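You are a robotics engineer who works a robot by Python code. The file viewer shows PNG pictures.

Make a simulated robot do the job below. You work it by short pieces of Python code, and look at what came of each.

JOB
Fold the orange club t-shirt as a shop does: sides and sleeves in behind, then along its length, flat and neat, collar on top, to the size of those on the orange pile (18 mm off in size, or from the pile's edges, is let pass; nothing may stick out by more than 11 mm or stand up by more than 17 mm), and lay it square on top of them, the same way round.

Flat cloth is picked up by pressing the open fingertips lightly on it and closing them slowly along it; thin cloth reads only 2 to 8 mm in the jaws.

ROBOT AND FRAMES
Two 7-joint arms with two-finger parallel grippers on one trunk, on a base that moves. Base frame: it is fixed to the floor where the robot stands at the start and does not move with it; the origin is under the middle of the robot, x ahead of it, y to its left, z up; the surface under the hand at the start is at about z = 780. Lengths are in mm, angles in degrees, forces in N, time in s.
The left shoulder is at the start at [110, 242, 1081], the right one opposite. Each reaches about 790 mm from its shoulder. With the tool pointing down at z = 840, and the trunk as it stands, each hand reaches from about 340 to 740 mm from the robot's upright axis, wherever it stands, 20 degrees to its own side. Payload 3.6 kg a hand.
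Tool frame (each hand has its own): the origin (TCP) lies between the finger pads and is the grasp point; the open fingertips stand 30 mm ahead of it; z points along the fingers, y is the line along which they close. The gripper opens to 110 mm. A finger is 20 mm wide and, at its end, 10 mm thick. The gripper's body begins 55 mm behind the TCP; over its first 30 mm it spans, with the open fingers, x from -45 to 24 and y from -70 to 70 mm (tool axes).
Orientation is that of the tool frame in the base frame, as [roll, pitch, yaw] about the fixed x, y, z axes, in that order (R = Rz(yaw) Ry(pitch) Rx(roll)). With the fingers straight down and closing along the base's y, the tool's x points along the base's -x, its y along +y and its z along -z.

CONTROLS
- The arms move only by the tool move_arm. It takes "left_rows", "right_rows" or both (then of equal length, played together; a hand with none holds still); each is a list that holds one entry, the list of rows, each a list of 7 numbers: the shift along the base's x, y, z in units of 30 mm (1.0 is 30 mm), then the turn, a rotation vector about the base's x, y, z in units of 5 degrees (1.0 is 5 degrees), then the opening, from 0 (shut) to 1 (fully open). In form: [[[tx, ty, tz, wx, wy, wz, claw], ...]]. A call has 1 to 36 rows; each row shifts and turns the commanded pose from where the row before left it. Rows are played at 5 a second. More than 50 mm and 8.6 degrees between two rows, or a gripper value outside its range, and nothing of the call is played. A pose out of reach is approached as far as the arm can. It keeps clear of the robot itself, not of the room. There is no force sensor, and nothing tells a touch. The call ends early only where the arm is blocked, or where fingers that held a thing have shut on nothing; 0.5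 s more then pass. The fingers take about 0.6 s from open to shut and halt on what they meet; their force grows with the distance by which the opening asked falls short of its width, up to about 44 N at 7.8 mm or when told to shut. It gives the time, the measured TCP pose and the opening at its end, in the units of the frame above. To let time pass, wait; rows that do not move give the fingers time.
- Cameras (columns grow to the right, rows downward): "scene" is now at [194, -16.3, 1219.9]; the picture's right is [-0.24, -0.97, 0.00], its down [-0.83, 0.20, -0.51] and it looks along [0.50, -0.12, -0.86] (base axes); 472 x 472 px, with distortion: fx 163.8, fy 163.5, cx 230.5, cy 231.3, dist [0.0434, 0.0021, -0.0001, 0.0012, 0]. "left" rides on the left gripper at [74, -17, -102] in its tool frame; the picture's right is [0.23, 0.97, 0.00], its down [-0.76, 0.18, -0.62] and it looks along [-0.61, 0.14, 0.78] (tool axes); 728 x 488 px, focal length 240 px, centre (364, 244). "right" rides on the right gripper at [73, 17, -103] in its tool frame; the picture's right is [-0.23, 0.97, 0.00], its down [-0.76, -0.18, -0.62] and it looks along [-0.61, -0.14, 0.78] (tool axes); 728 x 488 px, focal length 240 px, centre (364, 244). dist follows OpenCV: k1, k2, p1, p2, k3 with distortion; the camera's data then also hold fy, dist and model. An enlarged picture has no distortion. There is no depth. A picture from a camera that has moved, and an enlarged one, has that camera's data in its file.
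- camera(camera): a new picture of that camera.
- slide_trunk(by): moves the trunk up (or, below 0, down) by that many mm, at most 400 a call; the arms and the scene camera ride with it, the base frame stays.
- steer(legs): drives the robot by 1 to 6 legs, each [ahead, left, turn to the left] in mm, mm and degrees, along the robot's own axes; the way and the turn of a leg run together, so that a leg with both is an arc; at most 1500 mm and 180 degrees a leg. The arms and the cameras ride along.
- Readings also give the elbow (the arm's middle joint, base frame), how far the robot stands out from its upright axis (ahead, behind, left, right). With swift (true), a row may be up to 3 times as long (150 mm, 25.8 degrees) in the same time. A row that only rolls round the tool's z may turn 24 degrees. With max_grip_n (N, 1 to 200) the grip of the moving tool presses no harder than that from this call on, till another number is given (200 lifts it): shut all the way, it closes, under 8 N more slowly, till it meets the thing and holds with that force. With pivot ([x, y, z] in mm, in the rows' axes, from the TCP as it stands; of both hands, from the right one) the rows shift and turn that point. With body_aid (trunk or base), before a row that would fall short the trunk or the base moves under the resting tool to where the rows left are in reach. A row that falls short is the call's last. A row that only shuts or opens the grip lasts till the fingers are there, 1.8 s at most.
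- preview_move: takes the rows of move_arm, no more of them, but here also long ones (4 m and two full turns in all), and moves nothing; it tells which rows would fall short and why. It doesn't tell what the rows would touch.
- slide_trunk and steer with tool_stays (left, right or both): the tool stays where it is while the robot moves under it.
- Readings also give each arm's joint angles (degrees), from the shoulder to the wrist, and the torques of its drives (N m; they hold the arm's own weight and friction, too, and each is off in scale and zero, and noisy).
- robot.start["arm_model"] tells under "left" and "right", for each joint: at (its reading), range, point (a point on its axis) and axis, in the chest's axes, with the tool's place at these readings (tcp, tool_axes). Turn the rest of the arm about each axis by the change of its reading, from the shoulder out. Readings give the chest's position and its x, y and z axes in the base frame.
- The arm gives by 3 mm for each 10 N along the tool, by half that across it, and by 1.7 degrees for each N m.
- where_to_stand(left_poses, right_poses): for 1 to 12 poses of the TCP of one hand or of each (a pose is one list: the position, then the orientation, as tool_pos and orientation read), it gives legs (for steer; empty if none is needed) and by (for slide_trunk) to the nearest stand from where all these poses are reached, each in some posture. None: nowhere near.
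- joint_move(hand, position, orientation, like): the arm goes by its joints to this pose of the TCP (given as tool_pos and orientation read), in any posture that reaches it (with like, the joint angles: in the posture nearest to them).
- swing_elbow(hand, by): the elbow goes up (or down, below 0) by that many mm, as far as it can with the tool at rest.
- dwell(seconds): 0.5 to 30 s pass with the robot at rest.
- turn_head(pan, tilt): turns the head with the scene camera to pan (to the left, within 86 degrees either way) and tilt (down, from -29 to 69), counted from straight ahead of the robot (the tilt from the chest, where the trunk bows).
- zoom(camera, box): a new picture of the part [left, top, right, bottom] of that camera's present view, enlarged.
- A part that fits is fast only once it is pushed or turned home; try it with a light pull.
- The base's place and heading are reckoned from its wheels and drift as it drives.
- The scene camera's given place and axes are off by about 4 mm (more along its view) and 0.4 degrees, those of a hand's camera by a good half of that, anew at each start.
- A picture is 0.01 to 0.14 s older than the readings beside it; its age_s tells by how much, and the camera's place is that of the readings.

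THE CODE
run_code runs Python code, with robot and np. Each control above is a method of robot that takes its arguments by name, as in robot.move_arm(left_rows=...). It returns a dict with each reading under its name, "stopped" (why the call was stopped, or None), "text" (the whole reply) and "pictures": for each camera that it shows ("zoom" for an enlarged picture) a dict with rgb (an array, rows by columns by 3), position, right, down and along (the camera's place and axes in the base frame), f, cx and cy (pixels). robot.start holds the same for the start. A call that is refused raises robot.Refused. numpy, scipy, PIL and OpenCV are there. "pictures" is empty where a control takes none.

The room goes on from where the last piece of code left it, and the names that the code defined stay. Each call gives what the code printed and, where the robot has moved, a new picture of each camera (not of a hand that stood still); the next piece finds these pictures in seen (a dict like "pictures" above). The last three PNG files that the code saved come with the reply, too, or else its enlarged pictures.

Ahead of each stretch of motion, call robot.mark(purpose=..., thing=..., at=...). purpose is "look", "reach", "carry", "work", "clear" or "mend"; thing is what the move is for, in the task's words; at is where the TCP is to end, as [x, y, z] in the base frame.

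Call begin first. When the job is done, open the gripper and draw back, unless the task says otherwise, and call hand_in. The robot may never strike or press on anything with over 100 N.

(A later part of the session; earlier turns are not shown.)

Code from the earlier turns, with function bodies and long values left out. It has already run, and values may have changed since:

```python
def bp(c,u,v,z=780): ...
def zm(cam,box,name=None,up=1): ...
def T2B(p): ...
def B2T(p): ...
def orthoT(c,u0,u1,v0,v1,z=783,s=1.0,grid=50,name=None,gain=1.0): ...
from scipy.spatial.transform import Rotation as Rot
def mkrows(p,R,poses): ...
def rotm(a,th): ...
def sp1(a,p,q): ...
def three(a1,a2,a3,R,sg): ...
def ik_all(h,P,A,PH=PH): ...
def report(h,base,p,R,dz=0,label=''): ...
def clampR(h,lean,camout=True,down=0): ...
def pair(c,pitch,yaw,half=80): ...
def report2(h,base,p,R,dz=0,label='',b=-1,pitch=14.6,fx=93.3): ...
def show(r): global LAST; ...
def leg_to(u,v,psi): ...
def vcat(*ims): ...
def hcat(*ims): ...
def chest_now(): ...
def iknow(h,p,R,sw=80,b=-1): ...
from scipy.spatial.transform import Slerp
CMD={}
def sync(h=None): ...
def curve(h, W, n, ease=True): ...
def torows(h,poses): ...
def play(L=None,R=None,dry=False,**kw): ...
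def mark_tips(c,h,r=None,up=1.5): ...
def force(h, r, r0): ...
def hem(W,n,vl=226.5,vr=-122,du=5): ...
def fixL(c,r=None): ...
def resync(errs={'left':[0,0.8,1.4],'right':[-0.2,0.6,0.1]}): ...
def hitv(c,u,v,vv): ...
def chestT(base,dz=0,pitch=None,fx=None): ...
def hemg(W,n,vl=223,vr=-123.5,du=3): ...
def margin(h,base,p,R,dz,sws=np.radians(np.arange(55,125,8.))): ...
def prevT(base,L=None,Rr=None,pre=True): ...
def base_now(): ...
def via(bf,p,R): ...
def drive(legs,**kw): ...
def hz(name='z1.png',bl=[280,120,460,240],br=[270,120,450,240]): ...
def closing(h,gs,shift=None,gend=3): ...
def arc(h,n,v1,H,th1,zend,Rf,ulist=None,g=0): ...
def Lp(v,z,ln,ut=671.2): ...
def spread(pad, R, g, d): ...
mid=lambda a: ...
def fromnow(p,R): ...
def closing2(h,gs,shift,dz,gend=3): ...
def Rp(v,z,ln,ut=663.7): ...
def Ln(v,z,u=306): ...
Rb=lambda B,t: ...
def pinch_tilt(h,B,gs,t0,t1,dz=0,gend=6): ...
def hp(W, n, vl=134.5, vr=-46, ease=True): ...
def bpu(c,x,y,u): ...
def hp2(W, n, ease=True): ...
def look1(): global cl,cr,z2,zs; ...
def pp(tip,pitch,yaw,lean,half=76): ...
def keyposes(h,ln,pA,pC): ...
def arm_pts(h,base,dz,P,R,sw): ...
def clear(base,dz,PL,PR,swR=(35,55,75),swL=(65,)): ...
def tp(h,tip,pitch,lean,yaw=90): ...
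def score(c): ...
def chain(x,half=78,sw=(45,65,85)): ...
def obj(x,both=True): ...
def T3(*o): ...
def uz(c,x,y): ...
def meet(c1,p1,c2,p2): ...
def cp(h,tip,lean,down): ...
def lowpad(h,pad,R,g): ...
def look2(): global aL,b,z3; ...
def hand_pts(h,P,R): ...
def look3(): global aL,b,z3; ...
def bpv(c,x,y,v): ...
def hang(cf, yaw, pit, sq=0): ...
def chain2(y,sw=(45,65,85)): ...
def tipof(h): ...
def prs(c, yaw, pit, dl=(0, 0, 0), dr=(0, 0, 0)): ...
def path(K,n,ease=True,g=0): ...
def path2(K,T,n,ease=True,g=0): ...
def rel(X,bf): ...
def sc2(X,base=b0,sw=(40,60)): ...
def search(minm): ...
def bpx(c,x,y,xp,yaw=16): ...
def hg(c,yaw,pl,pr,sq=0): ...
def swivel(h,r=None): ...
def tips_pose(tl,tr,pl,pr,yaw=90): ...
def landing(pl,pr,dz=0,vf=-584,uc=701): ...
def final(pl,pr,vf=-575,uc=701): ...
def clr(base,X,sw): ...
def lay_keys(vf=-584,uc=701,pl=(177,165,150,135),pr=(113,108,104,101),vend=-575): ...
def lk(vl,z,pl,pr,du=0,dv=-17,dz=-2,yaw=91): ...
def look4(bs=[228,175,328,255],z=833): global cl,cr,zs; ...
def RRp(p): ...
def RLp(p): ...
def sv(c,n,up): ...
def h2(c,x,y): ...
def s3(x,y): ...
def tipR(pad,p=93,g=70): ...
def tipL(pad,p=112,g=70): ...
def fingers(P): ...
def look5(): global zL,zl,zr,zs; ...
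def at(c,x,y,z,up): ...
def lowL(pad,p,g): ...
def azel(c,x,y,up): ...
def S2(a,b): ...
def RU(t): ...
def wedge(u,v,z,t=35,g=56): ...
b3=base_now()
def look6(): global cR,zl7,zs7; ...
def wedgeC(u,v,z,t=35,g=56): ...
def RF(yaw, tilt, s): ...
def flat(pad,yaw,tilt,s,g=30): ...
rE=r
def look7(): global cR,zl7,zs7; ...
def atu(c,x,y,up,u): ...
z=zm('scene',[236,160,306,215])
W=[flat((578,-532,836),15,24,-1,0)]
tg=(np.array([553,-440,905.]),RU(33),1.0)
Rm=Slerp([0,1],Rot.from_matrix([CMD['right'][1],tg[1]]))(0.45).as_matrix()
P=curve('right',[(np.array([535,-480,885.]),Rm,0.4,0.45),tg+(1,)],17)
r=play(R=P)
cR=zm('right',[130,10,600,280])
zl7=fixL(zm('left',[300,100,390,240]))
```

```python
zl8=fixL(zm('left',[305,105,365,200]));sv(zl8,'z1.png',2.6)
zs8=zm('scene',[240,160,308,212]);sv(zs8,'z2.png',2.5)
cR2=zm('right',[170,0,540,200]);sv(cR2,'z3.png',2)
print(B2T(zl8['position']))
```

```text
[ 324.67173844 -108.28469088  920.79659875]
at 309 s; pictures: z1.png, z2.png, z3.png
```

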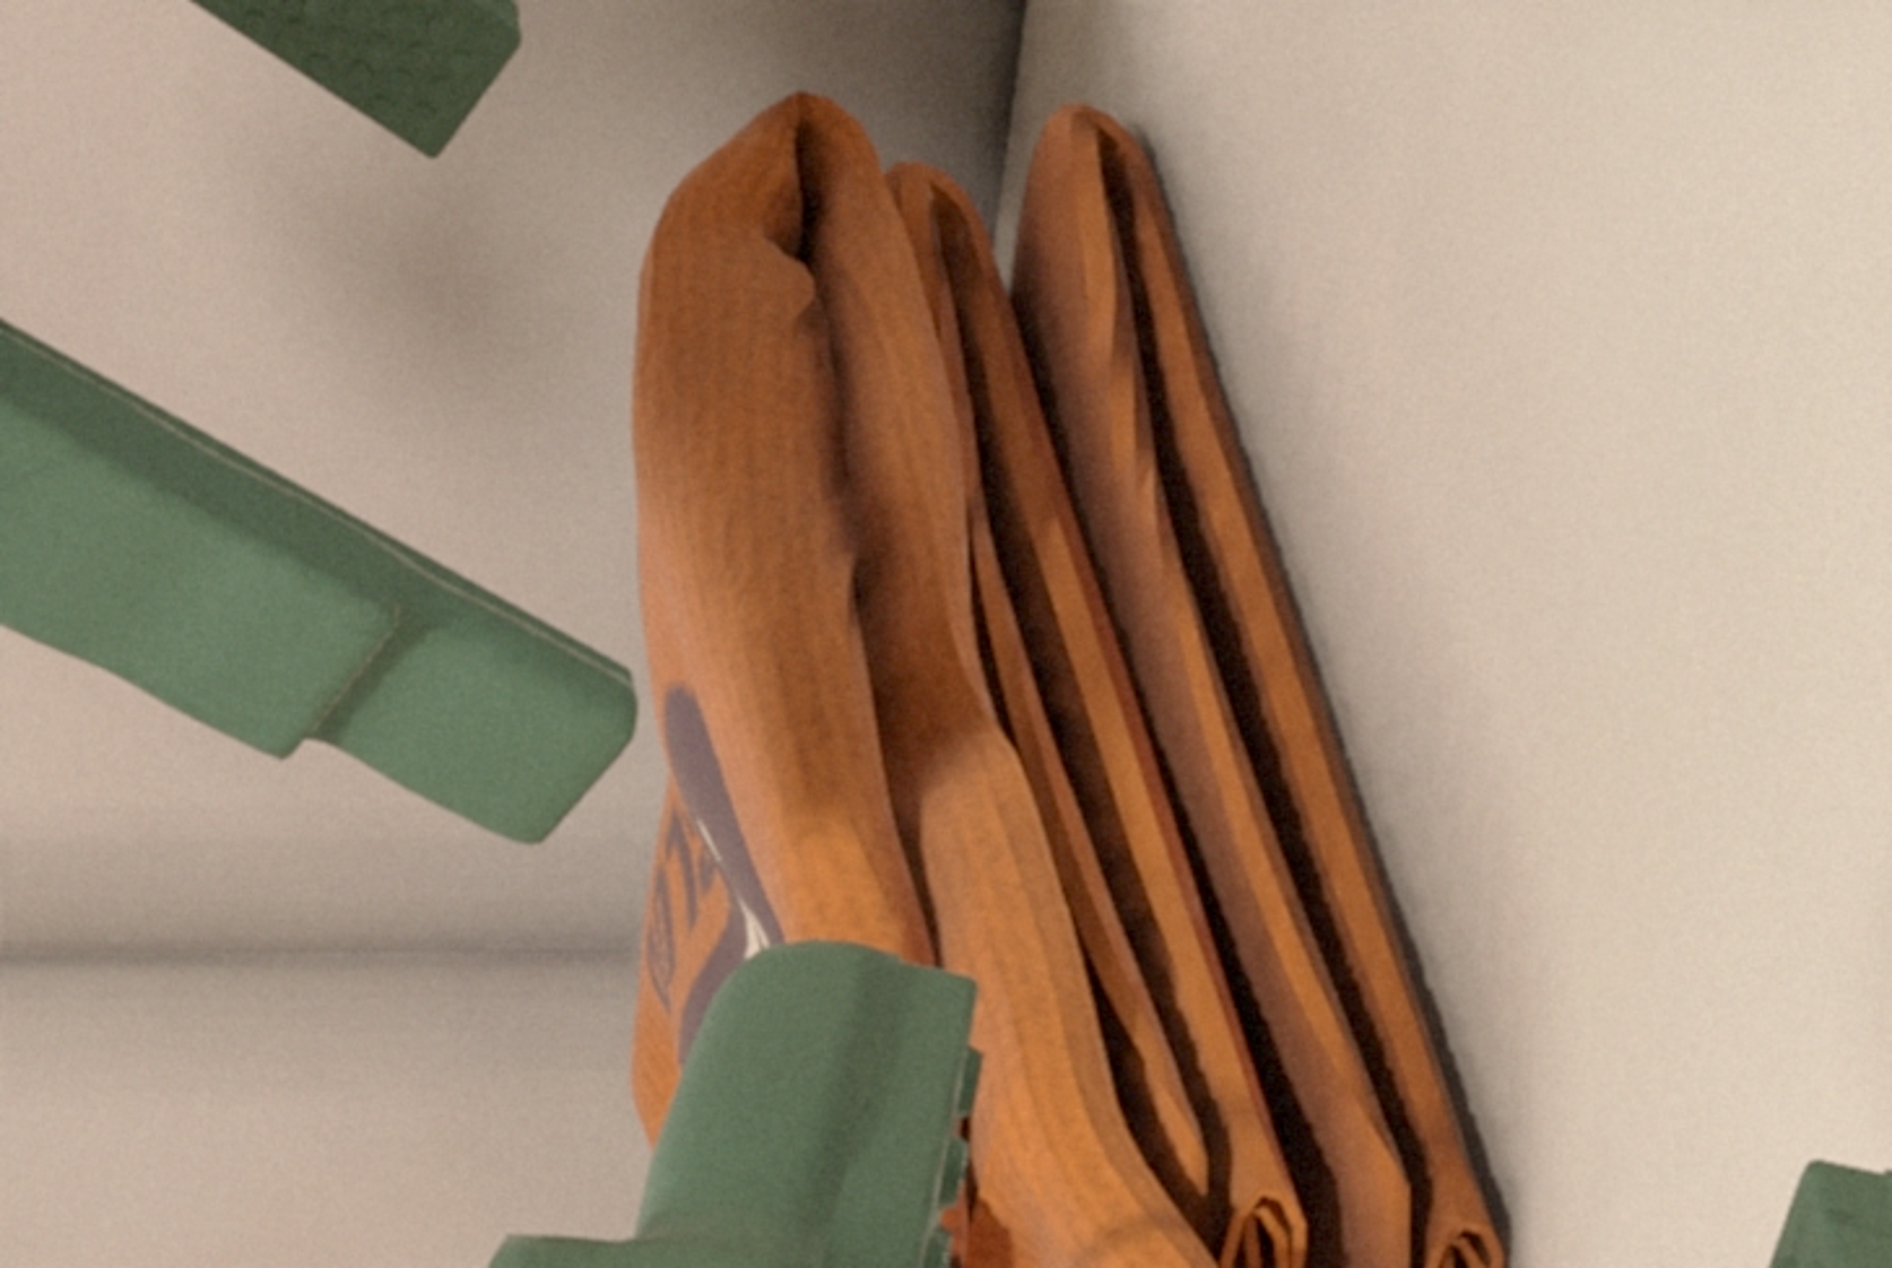

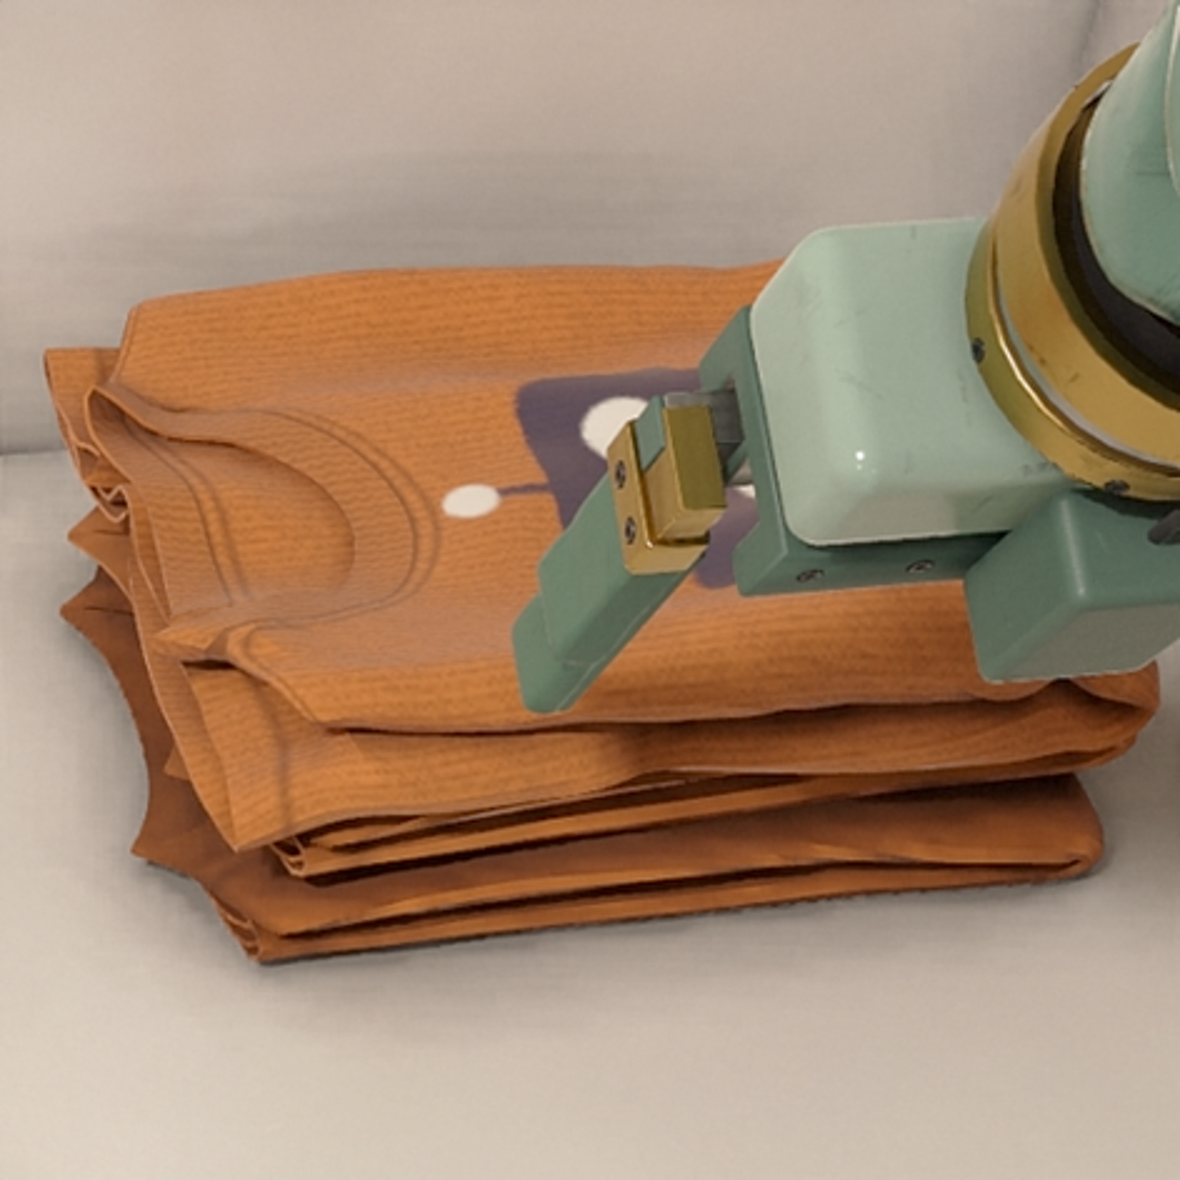

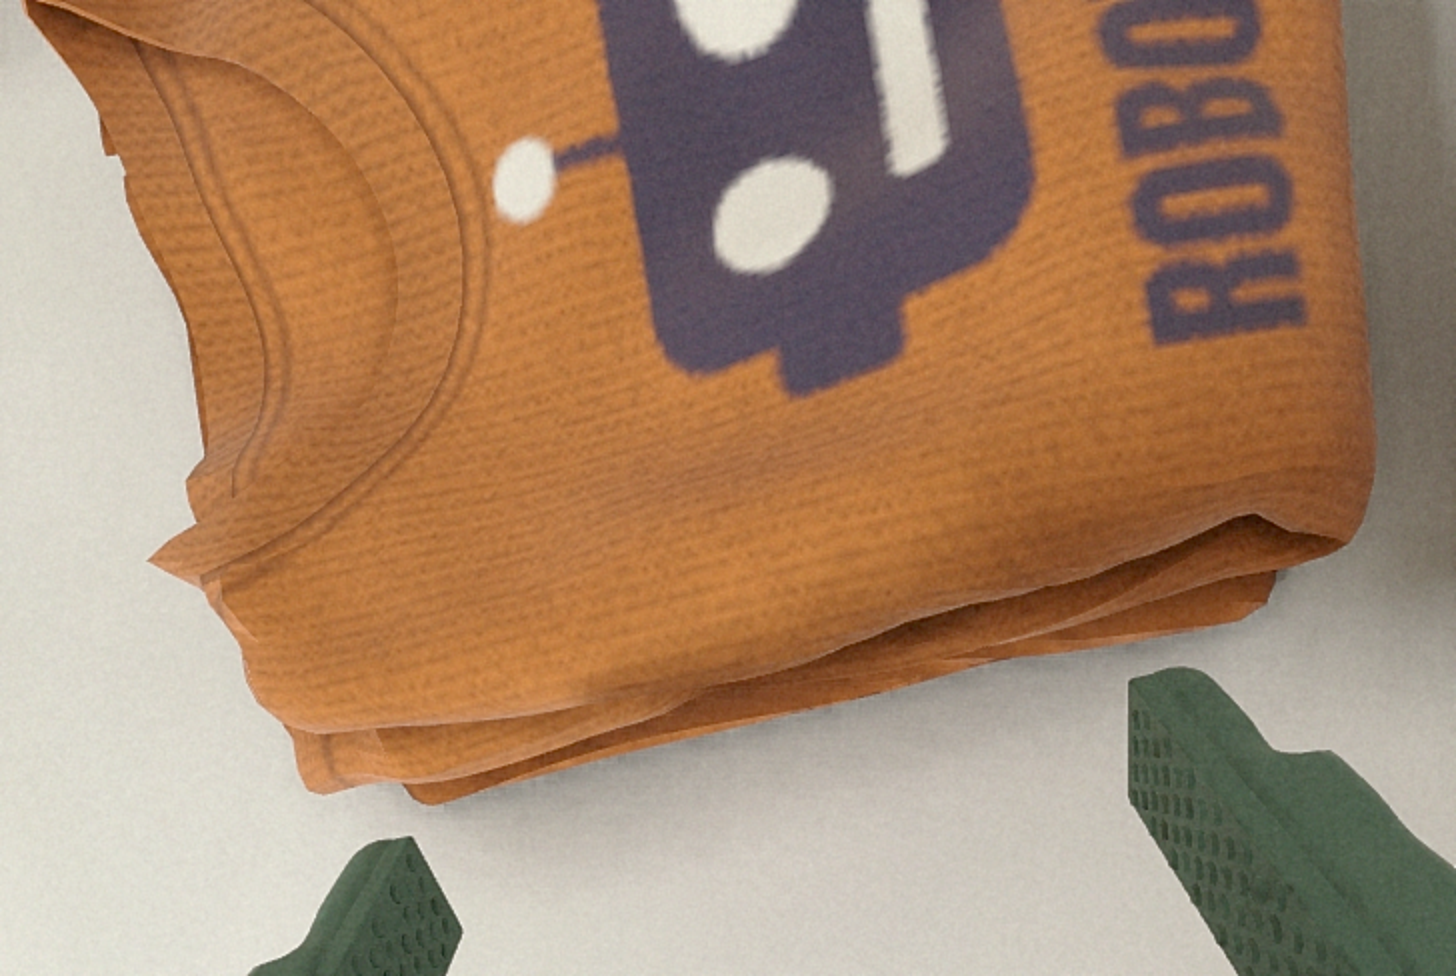

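```python
def atv(c,x,y,up,v):
    C=B2T(c['position']);d=B2T(bp(c,x/up,y/up,700))-C;return (C+d*(v-C[1])/d[1]).round(1)
for n,p in [('sky1',(642,275)),('sky2',(632,410)),('sky3',(640,580)),('sky4',(668,760)),('far hump',(631,1080)),('head corner',(680,688))]:
    print(n,[atv(zl8,*p,2.6,v).tolist() for v in (-495,-515,-535)])
print('table at pile corner',atu(zl8,1490,1180,2.6,596),atv(zl8,1135,130,2.6,-556))
# scene picture before the hand came up (zs7) with right camera
for n,a,b in [('antenna',(462,421),(523,180)),('near eye',(633,440),(772,215)),('mouth near l',(716,421),(897,178)),('mouth near r',(744,411),(948,152)),('ear corner',(662,493),(797,398)),('ear corner2',(738,478),(903,352)),('R tl',(897,464),(1155,347)),('R bl',(976,473),(1307,322)),('head corner',(797,441),(1015,232)),('near tip',(190,538),(148,561)),('collar front',(361,455),(397,295))]:
    print(n,T3((zs7,a[0]/2.2,a[1]/2.2),(cR2,b[0]/2,b[1]/2)))
```

```text
sky1 [[586.6, -495.0, 861.8], [600.1, -515.0, 858.7], [613.7, -535.0, 855.7]]
sky2 [[606.4, -495.0, 862.3], [621.0, -515.0, 859.3], [635.5, -535.0, 856.3]]
sky3 [[633.6, -495.0, 860.2], [649.6, -515.0, 857.1], [665.6, -535.0, 853.9]]
sky4 [[665.7, -495.0, 854.8], [683.4, -515.0, 851.3], [701.0, -535.0, 847.9]]
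far hump [[733.8, -495.0, 857.7], [754.9, -515.0, 854.5], [776.1, -535.0, 851.2]]
head corner [[652.3, -495.0, 853.6], [669.3, -515.0, 850.2], [686.2, -535.0, 846.7]]
table at pile corner [ 596.  -347.1  781.1] [ 599.5 -556.   781.1]
antenna (array([ 693.6, -414. ,  846.2]), array([0.8, 0.8]))
near eye (array([ 673.5, -458.2,  848.2]), array([0.3, 0.3]))
mouth near l (array([ 669.1, -479.9,  854.9]), array([0.2, 0.2]))
mouth near r (array([ 669.7, -488.3,  856.8]), array([0.5, 0.5]))
ear corner (array([ 642. , -455.8,  850.3]), array([1.6, 1.6]))
ear corner2 (array([ 642.4, -476.2,  853.5]), array([0.2, 0.2]))
R tl (array([ 628.6, -514. ,  862.8]), array([0.1, 0.1]))
R bl (array([ 628.8, -539.2,  857.3]), array([0.3, 0.3]))
head corner (array([ 654.8, -497.7,  855.7]), array([0.3, 0.3]))
near tip (array([ 645.5, -321.4,  847. ]), array([1.6, 1.6]))
collar front (array([ 684.9, -382.5,  841.9]), array([2.3, 2.3]))
at 309 s; pictures: none, as the robot has not moved
```

```python
zlC=zl8
W=[tipR((618,-515,878),112,0)+(0.55,),tipR((627,-519,862),112,0)+(0.72,),tipR((631,-519,843),112,0)+(1,)]
P=curve('right',W,14)
for q in P[::3]: print(clr(b3,{'left':CMD['left'][:2],'right':q[:2]},(35,45))[0].round().tolist(),fingers(q))
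print(fingers(P[-1]))
play(R=P,dry=True)
```

```text
[[197.0, 50.0, 260.0, 47.0], [197.0, 27.0, 260.0, 50.0]] [([571.0, -502.0, 880.0], np.float64(875.0)), ([571.0, -385.0, 879.0], np.float64(873.6))]
[[230.0, 62.0, 225.0, 39.0], [230.0, 43.0, 225.0, 42.0]] [([595.0, -519.0, 885.0], np.float64(879.3)), ([595.0, -448.0, 873.0], np.float64(867.2))]
[[252.0, 81.0, 192.0, 30.0], [252.0, 73.0, 192.0, 34.0]] [([615.0, -521.0, 882.0], np.float64(876.1)), ([615.0, -503.0, 875.0], np.float64(869.2))]
[[243.0, 77.0, 177.0, 25.0], [250.0, 77.0, 177.0, 28.0]] [([628.0, -524.0, 861.0], np.float64(855.4)), ([628.0, -514.0, 857.0], np.float64(851.7))]
[[237.0, 77.0, 174.0, 24.0], [243.0, 77.0, 174.0, 27.0]] [([631.0, -524.0, 846.0], np.float64(840.4)), ([631.0, -514.0, 842.0], np.float64(836.6))]
[([631.0, -524.0, 845.0], np.float64(839.5)), ([631.0, -514.0, 841.0], np.float64(835.7))]
PREVIEW every row is in reach
at 309 s; pictures: scene
```

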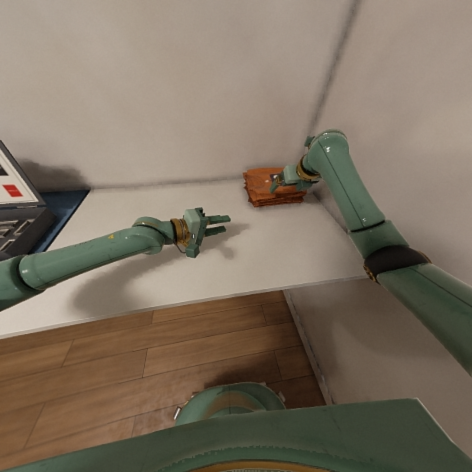

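```python
robot.mark(purpose='work',thing='orange club t-shirt',at=T2B(W[-1][0]).round().tolist())
r=play(R=P+[P[-1]])
z=fixL(zm('left',[305,105,365,200]));sv(z,'z1.png',2)
W=[tipR((632,-519,862),112,0)+(0.45,),tipR((622,-512,892),112,0)+(1,)]
robot.mark(purpose='clear',thing='orange club t-shirt',at=T2B(W[-1][0]).round().tolist())
r=play(R=curve('right',W,6));print(swivel('right'))
zl8=fixL(zm('left',[305,105,365,200]));sv(zl8,'z2.png',2.6)
cR=robot.camera(camera='right')['pictures']['right'];print(B2T(cR['position']))
orthoT(cR,560,760,-600,-300,z=828,s=4.5,grid=20,gain=1.3,name='z3.png')
```

```text
t 312.6 stopped None
left T [ 423.7 -173.2  880.8] z [ 0.34 -0.89 -0.29] x [-0.94 -0.32 -0.1 ] g 34.8 q [73.6, 38.5, -78.9, 108.3, 64.5, -18.8, 93.9] el [239. 260. 953.]
right T [ 618.9 -509.4  868.5] z [ 0.39 -0.34 -0.86] x [0.92 0.16 0.36] g 0.0 q [82.2, 18.0, -39.4, 46.8, 50.6, -99.2, -146.0] el [ 259. -476.  989.]
base T [-124.5 -131.8] -3.1 chest [ -29.8 -139.  1087.7] pitch -14.5 out [800.0, 310.0, 480.0, 390.0]
 err left [-0.4  2.9  0.9] [0. 0. 0.] tq [12.61, 0.41, 7.98, 3.46, -0.05, 0.74, 0.01]
 err right [-0.5 -0.5 -0.2] [ 0.  -0.1  0.2] tq [19.16, 1.57, 3.4, 5.21, -0.3, 0.07, 0.03]
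t 314.2 stopped None
left T [ 423.8 -173.3  880.8] z [ 0.34 -0.89 -0.29] x [-0.94 -0.32 -0.1 ] g 34.8 q [73.6, 38.5, -78.9, 108.3, 64.5, -18.8, 93.9] el [239. 260. 953.]
right T [ 609.6 -502.7  917.1] z [ 0.39 -0.34 -0.86] x [0.92 0.16 0.36] g 0.0 q [83.7, 18.7, -36.2, 53.7, 54.9, -110.9, -141.3] el [ 261. -481.  998.]
base T [-124.5 -131.8] -3.1 chest [ -29.7 -139.1 1087.7] pitch -14.5 out [800.0, 310.0, 480.0, 400.0]
 err left [-0.4  2.8  0.9] [0. 0. 0.] tq [12.48, 0.35, 8.01, 3.55, -0.08, 0.68, 0.01]
 err right [-0.7 -0.9 -0.6] [ 0.1 -0.2  0.2] tq [19.3, 0.9, 3.71, 5.37, -0.22, 0.0, 0.07]
(np.float64(38.0), np.float64(2.0), 562)
[ 636.6125716  -471.82519399 1036.7       ]
at 314 s; pictures: scene, right, z1.png, z2.png, z3.png
```

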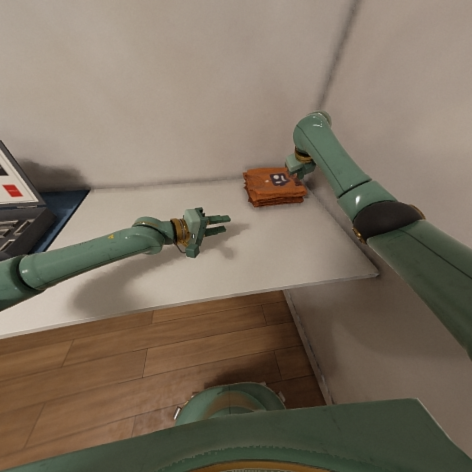

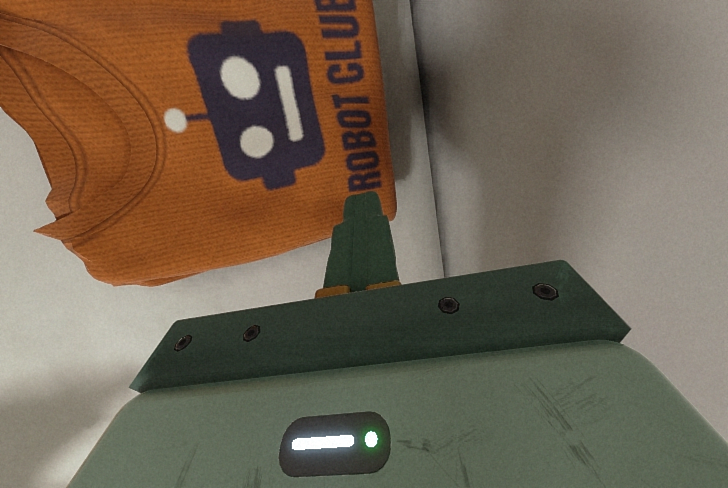

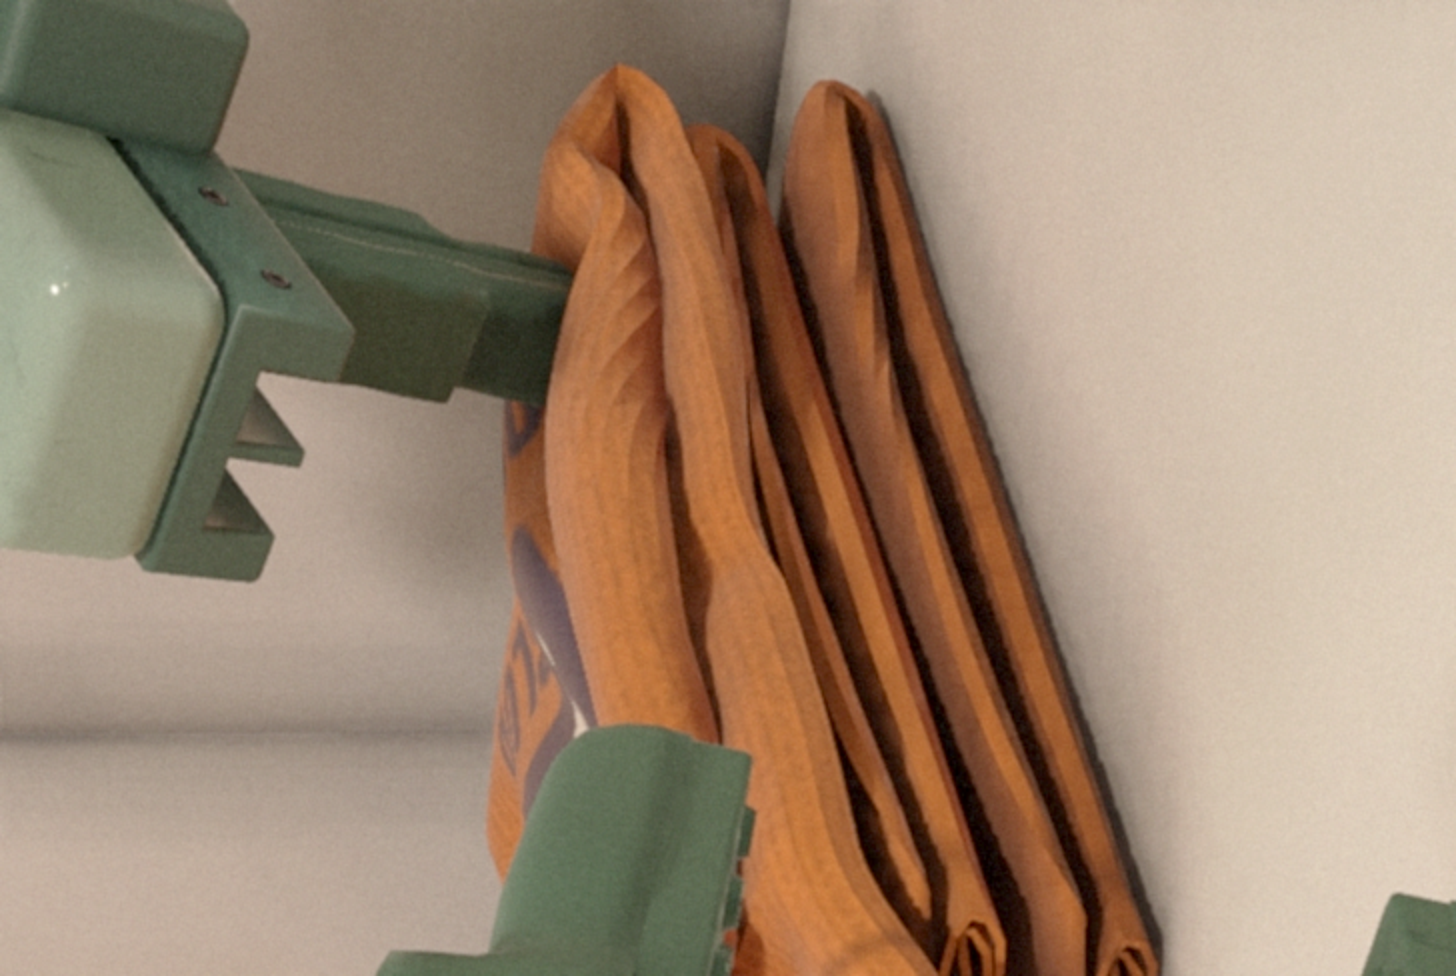

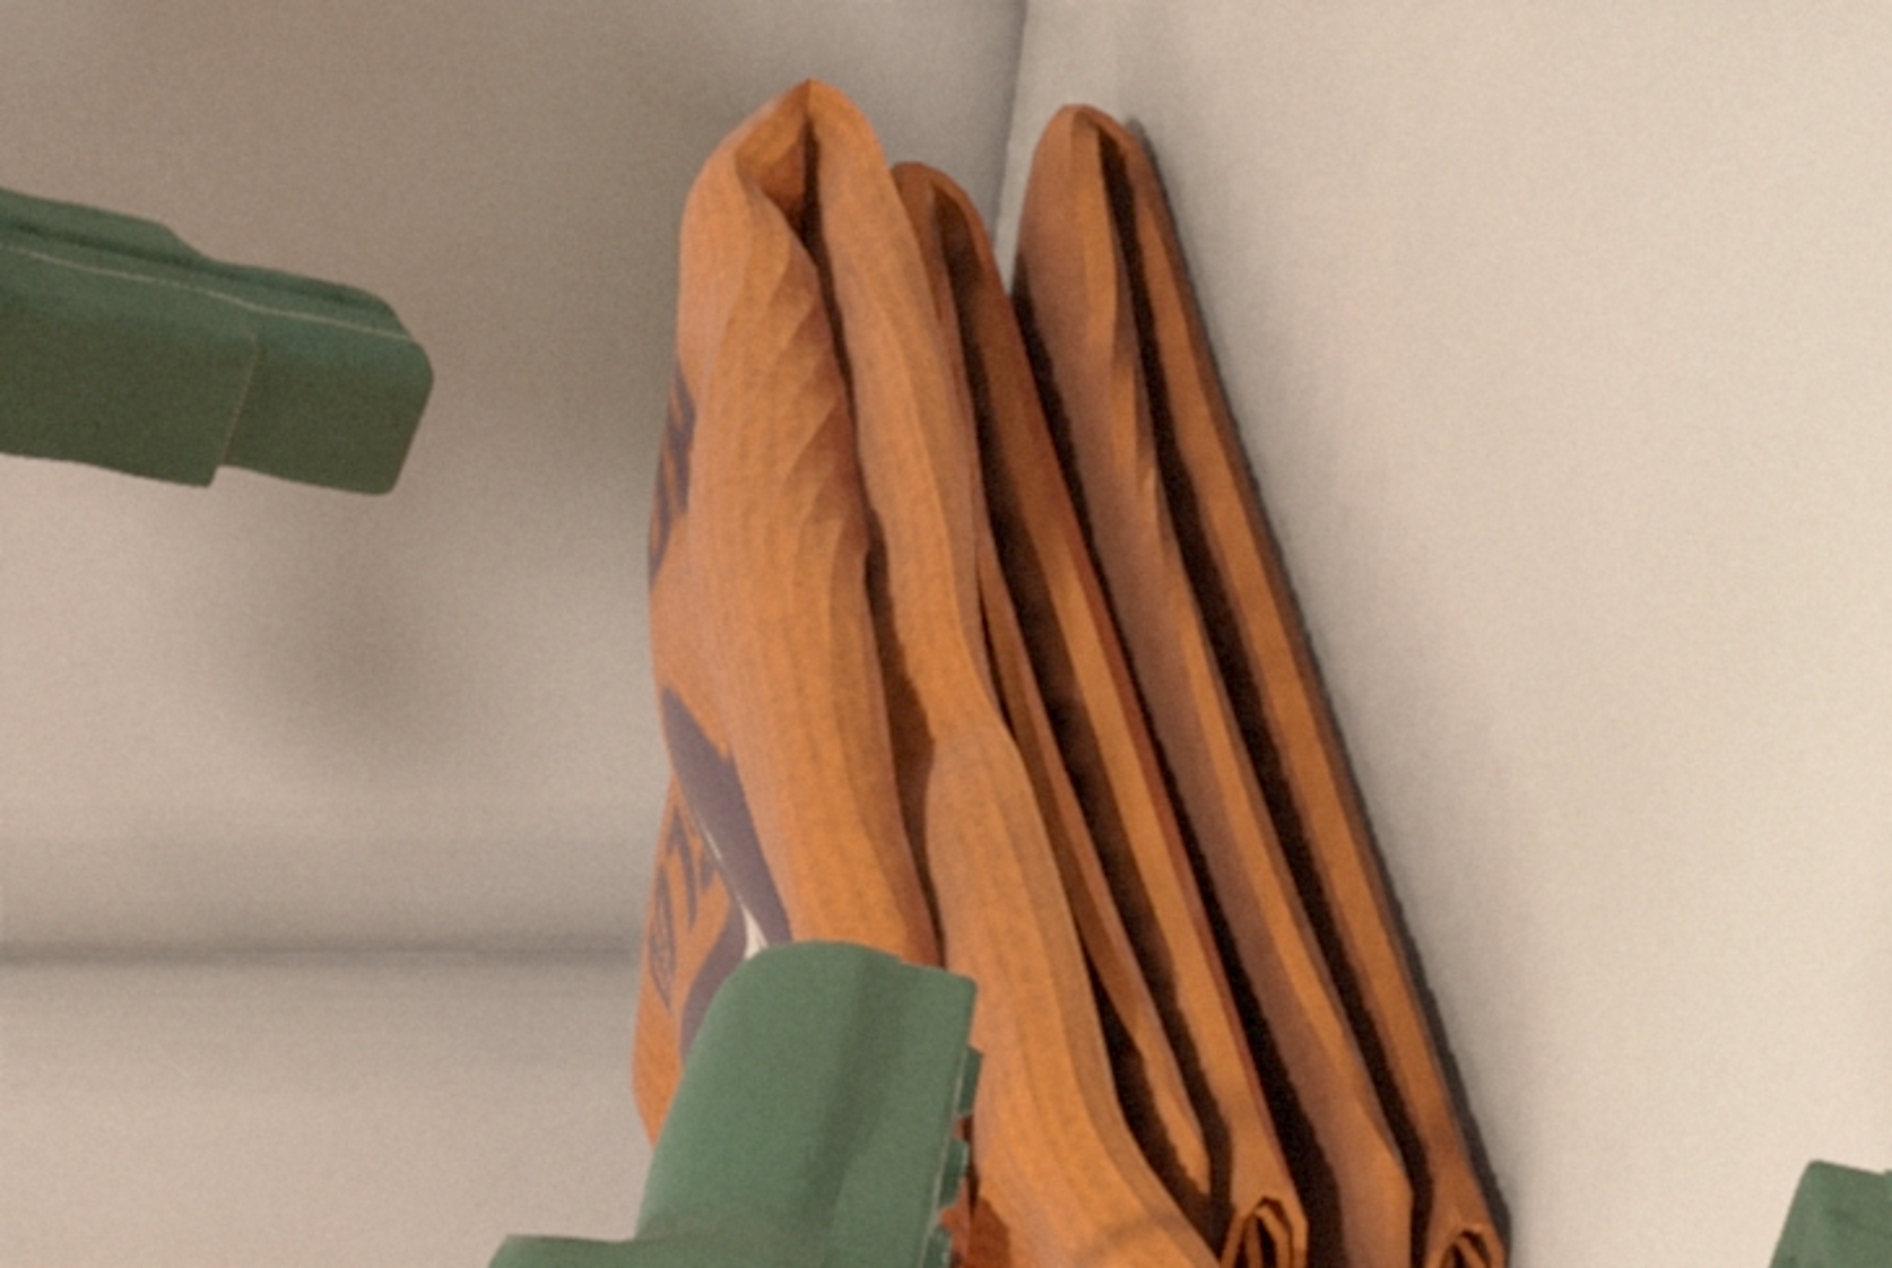

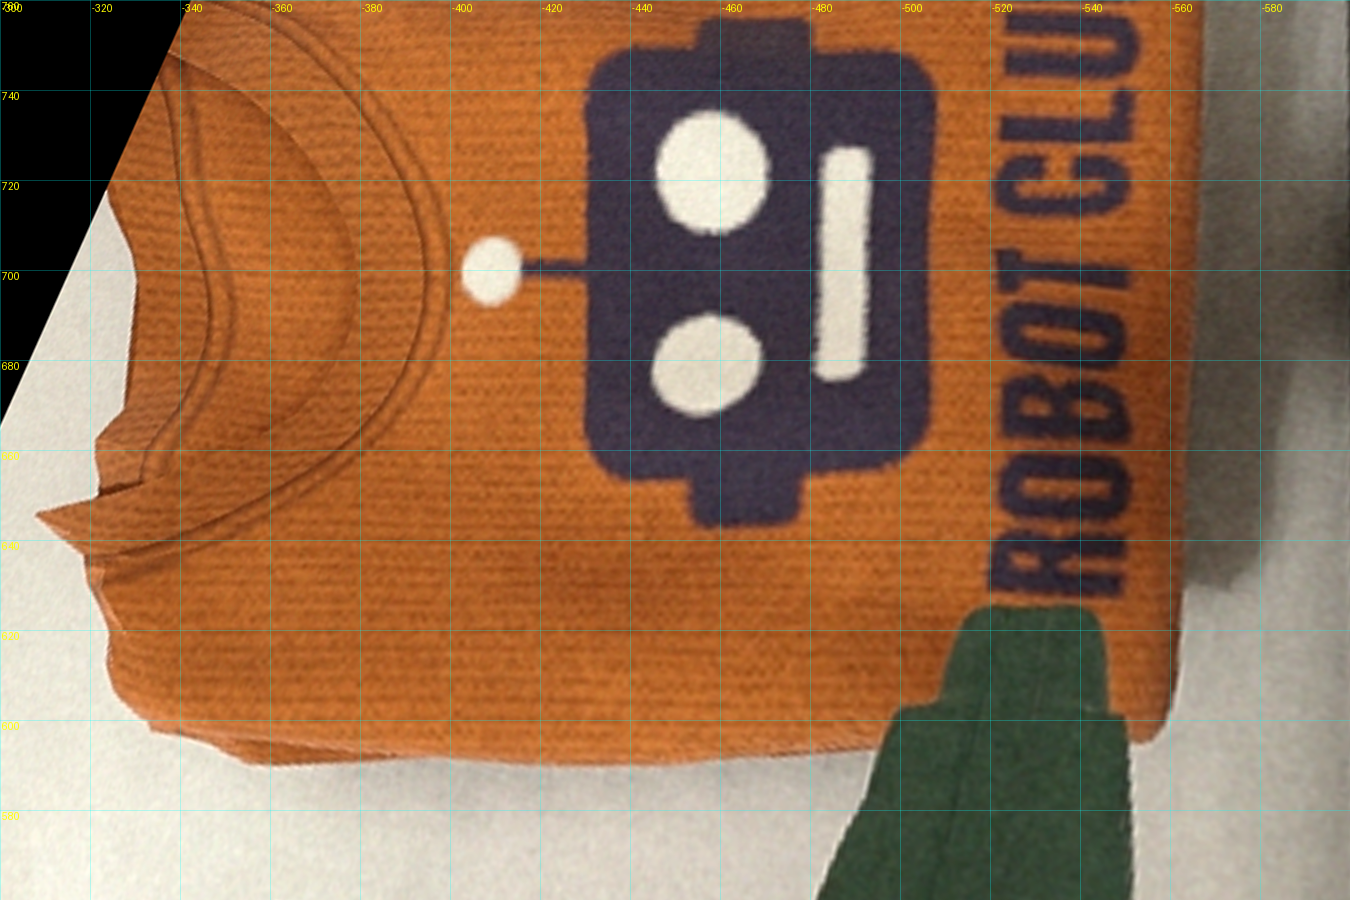

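```python
bt=(b3[0]+135,b3[1],b3[2])
for pad in [(811,-400,831),(785,-400,831),(790,-400,885)]:
    w=wedge(*pad,32,60)
    c=clear(bt,0,(CMD['left'][0]+[135,0,0],CMD['left'][1]),w[:2],(30,45),(84,));print(pad,c[0].round().tolist(),round(c[2]))
robot.mark(purpose='mend',thing='orange club t-shirt',at=T2B(CMD['right'][0]+[135,0,0]).round().tolist())
r=drive([leg_to(*bt)]);b4=base_now();print(b4)
cF0=robot.camera(camera='right')['pictures']['right'];print(B2T(cF0['position']))
cFz0=zm('right',[0,100,470,330])
orthoT(cFz0,680,850,-600,-300,z=838,s=4.5,grid=20,gain=1.5,name='z1.png')
zl9=fixL(zm('left',[290,10,450,280]));sv(zl9,'z2.png',2.4)
zs9=zm('scene',[240,172,316,240]);sv(zs9,'z3.png',2.4)
```

```text
(811, -400, 831) [[196.0, 149.0, 18.0, 23.0], [203.0, 135.0, 18.0, 26.0]] 589
(785, -400, 831) [[192.0, 127.0, 44.0, 30.0], [192.0, 105.0, 44.0, 35.0]] 563
(790, -400, 885) [[210.0, 128.0, 39.0, 33.0], [210.0, 106.0, 39.0, 37.0]] 565
t 317.1 stopped None
left T [ 560.2 -176.   881.2] z [ 0.33 -0.9  -0.29] x [-0.94 -0.32 -0.1 ] g 34.8 q [73.7, 38.5, -78.9, 108.3, 64.5, -18.8, 93.9] el [378. 258. 953.]
right T [ 744.6 -505.3  917.9] z [ 0.39 -0.34 -0.86] x [0.92 0.16 0.36] g 0.0 q [83.7, 18.7, -36.1, 53.9, 54.9, -111.1, -141.2] el [ 395. -483.  998.]
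base T [  21.6 -134.3] -3.4 chest [ 107.  -140.1 1087.7] pitch -14.5 out [790.0, 320.0, 480.0, 400.0]
(np.float64(21.626894764491006), np.float64(-134.29879903724245), np.float64(-3.400000000000002))
[ 771.72146659 -474.85116406 1037.3       ]
at 317 s; pictures: scene, right, left, z1.png, z2.png, z3.png
```

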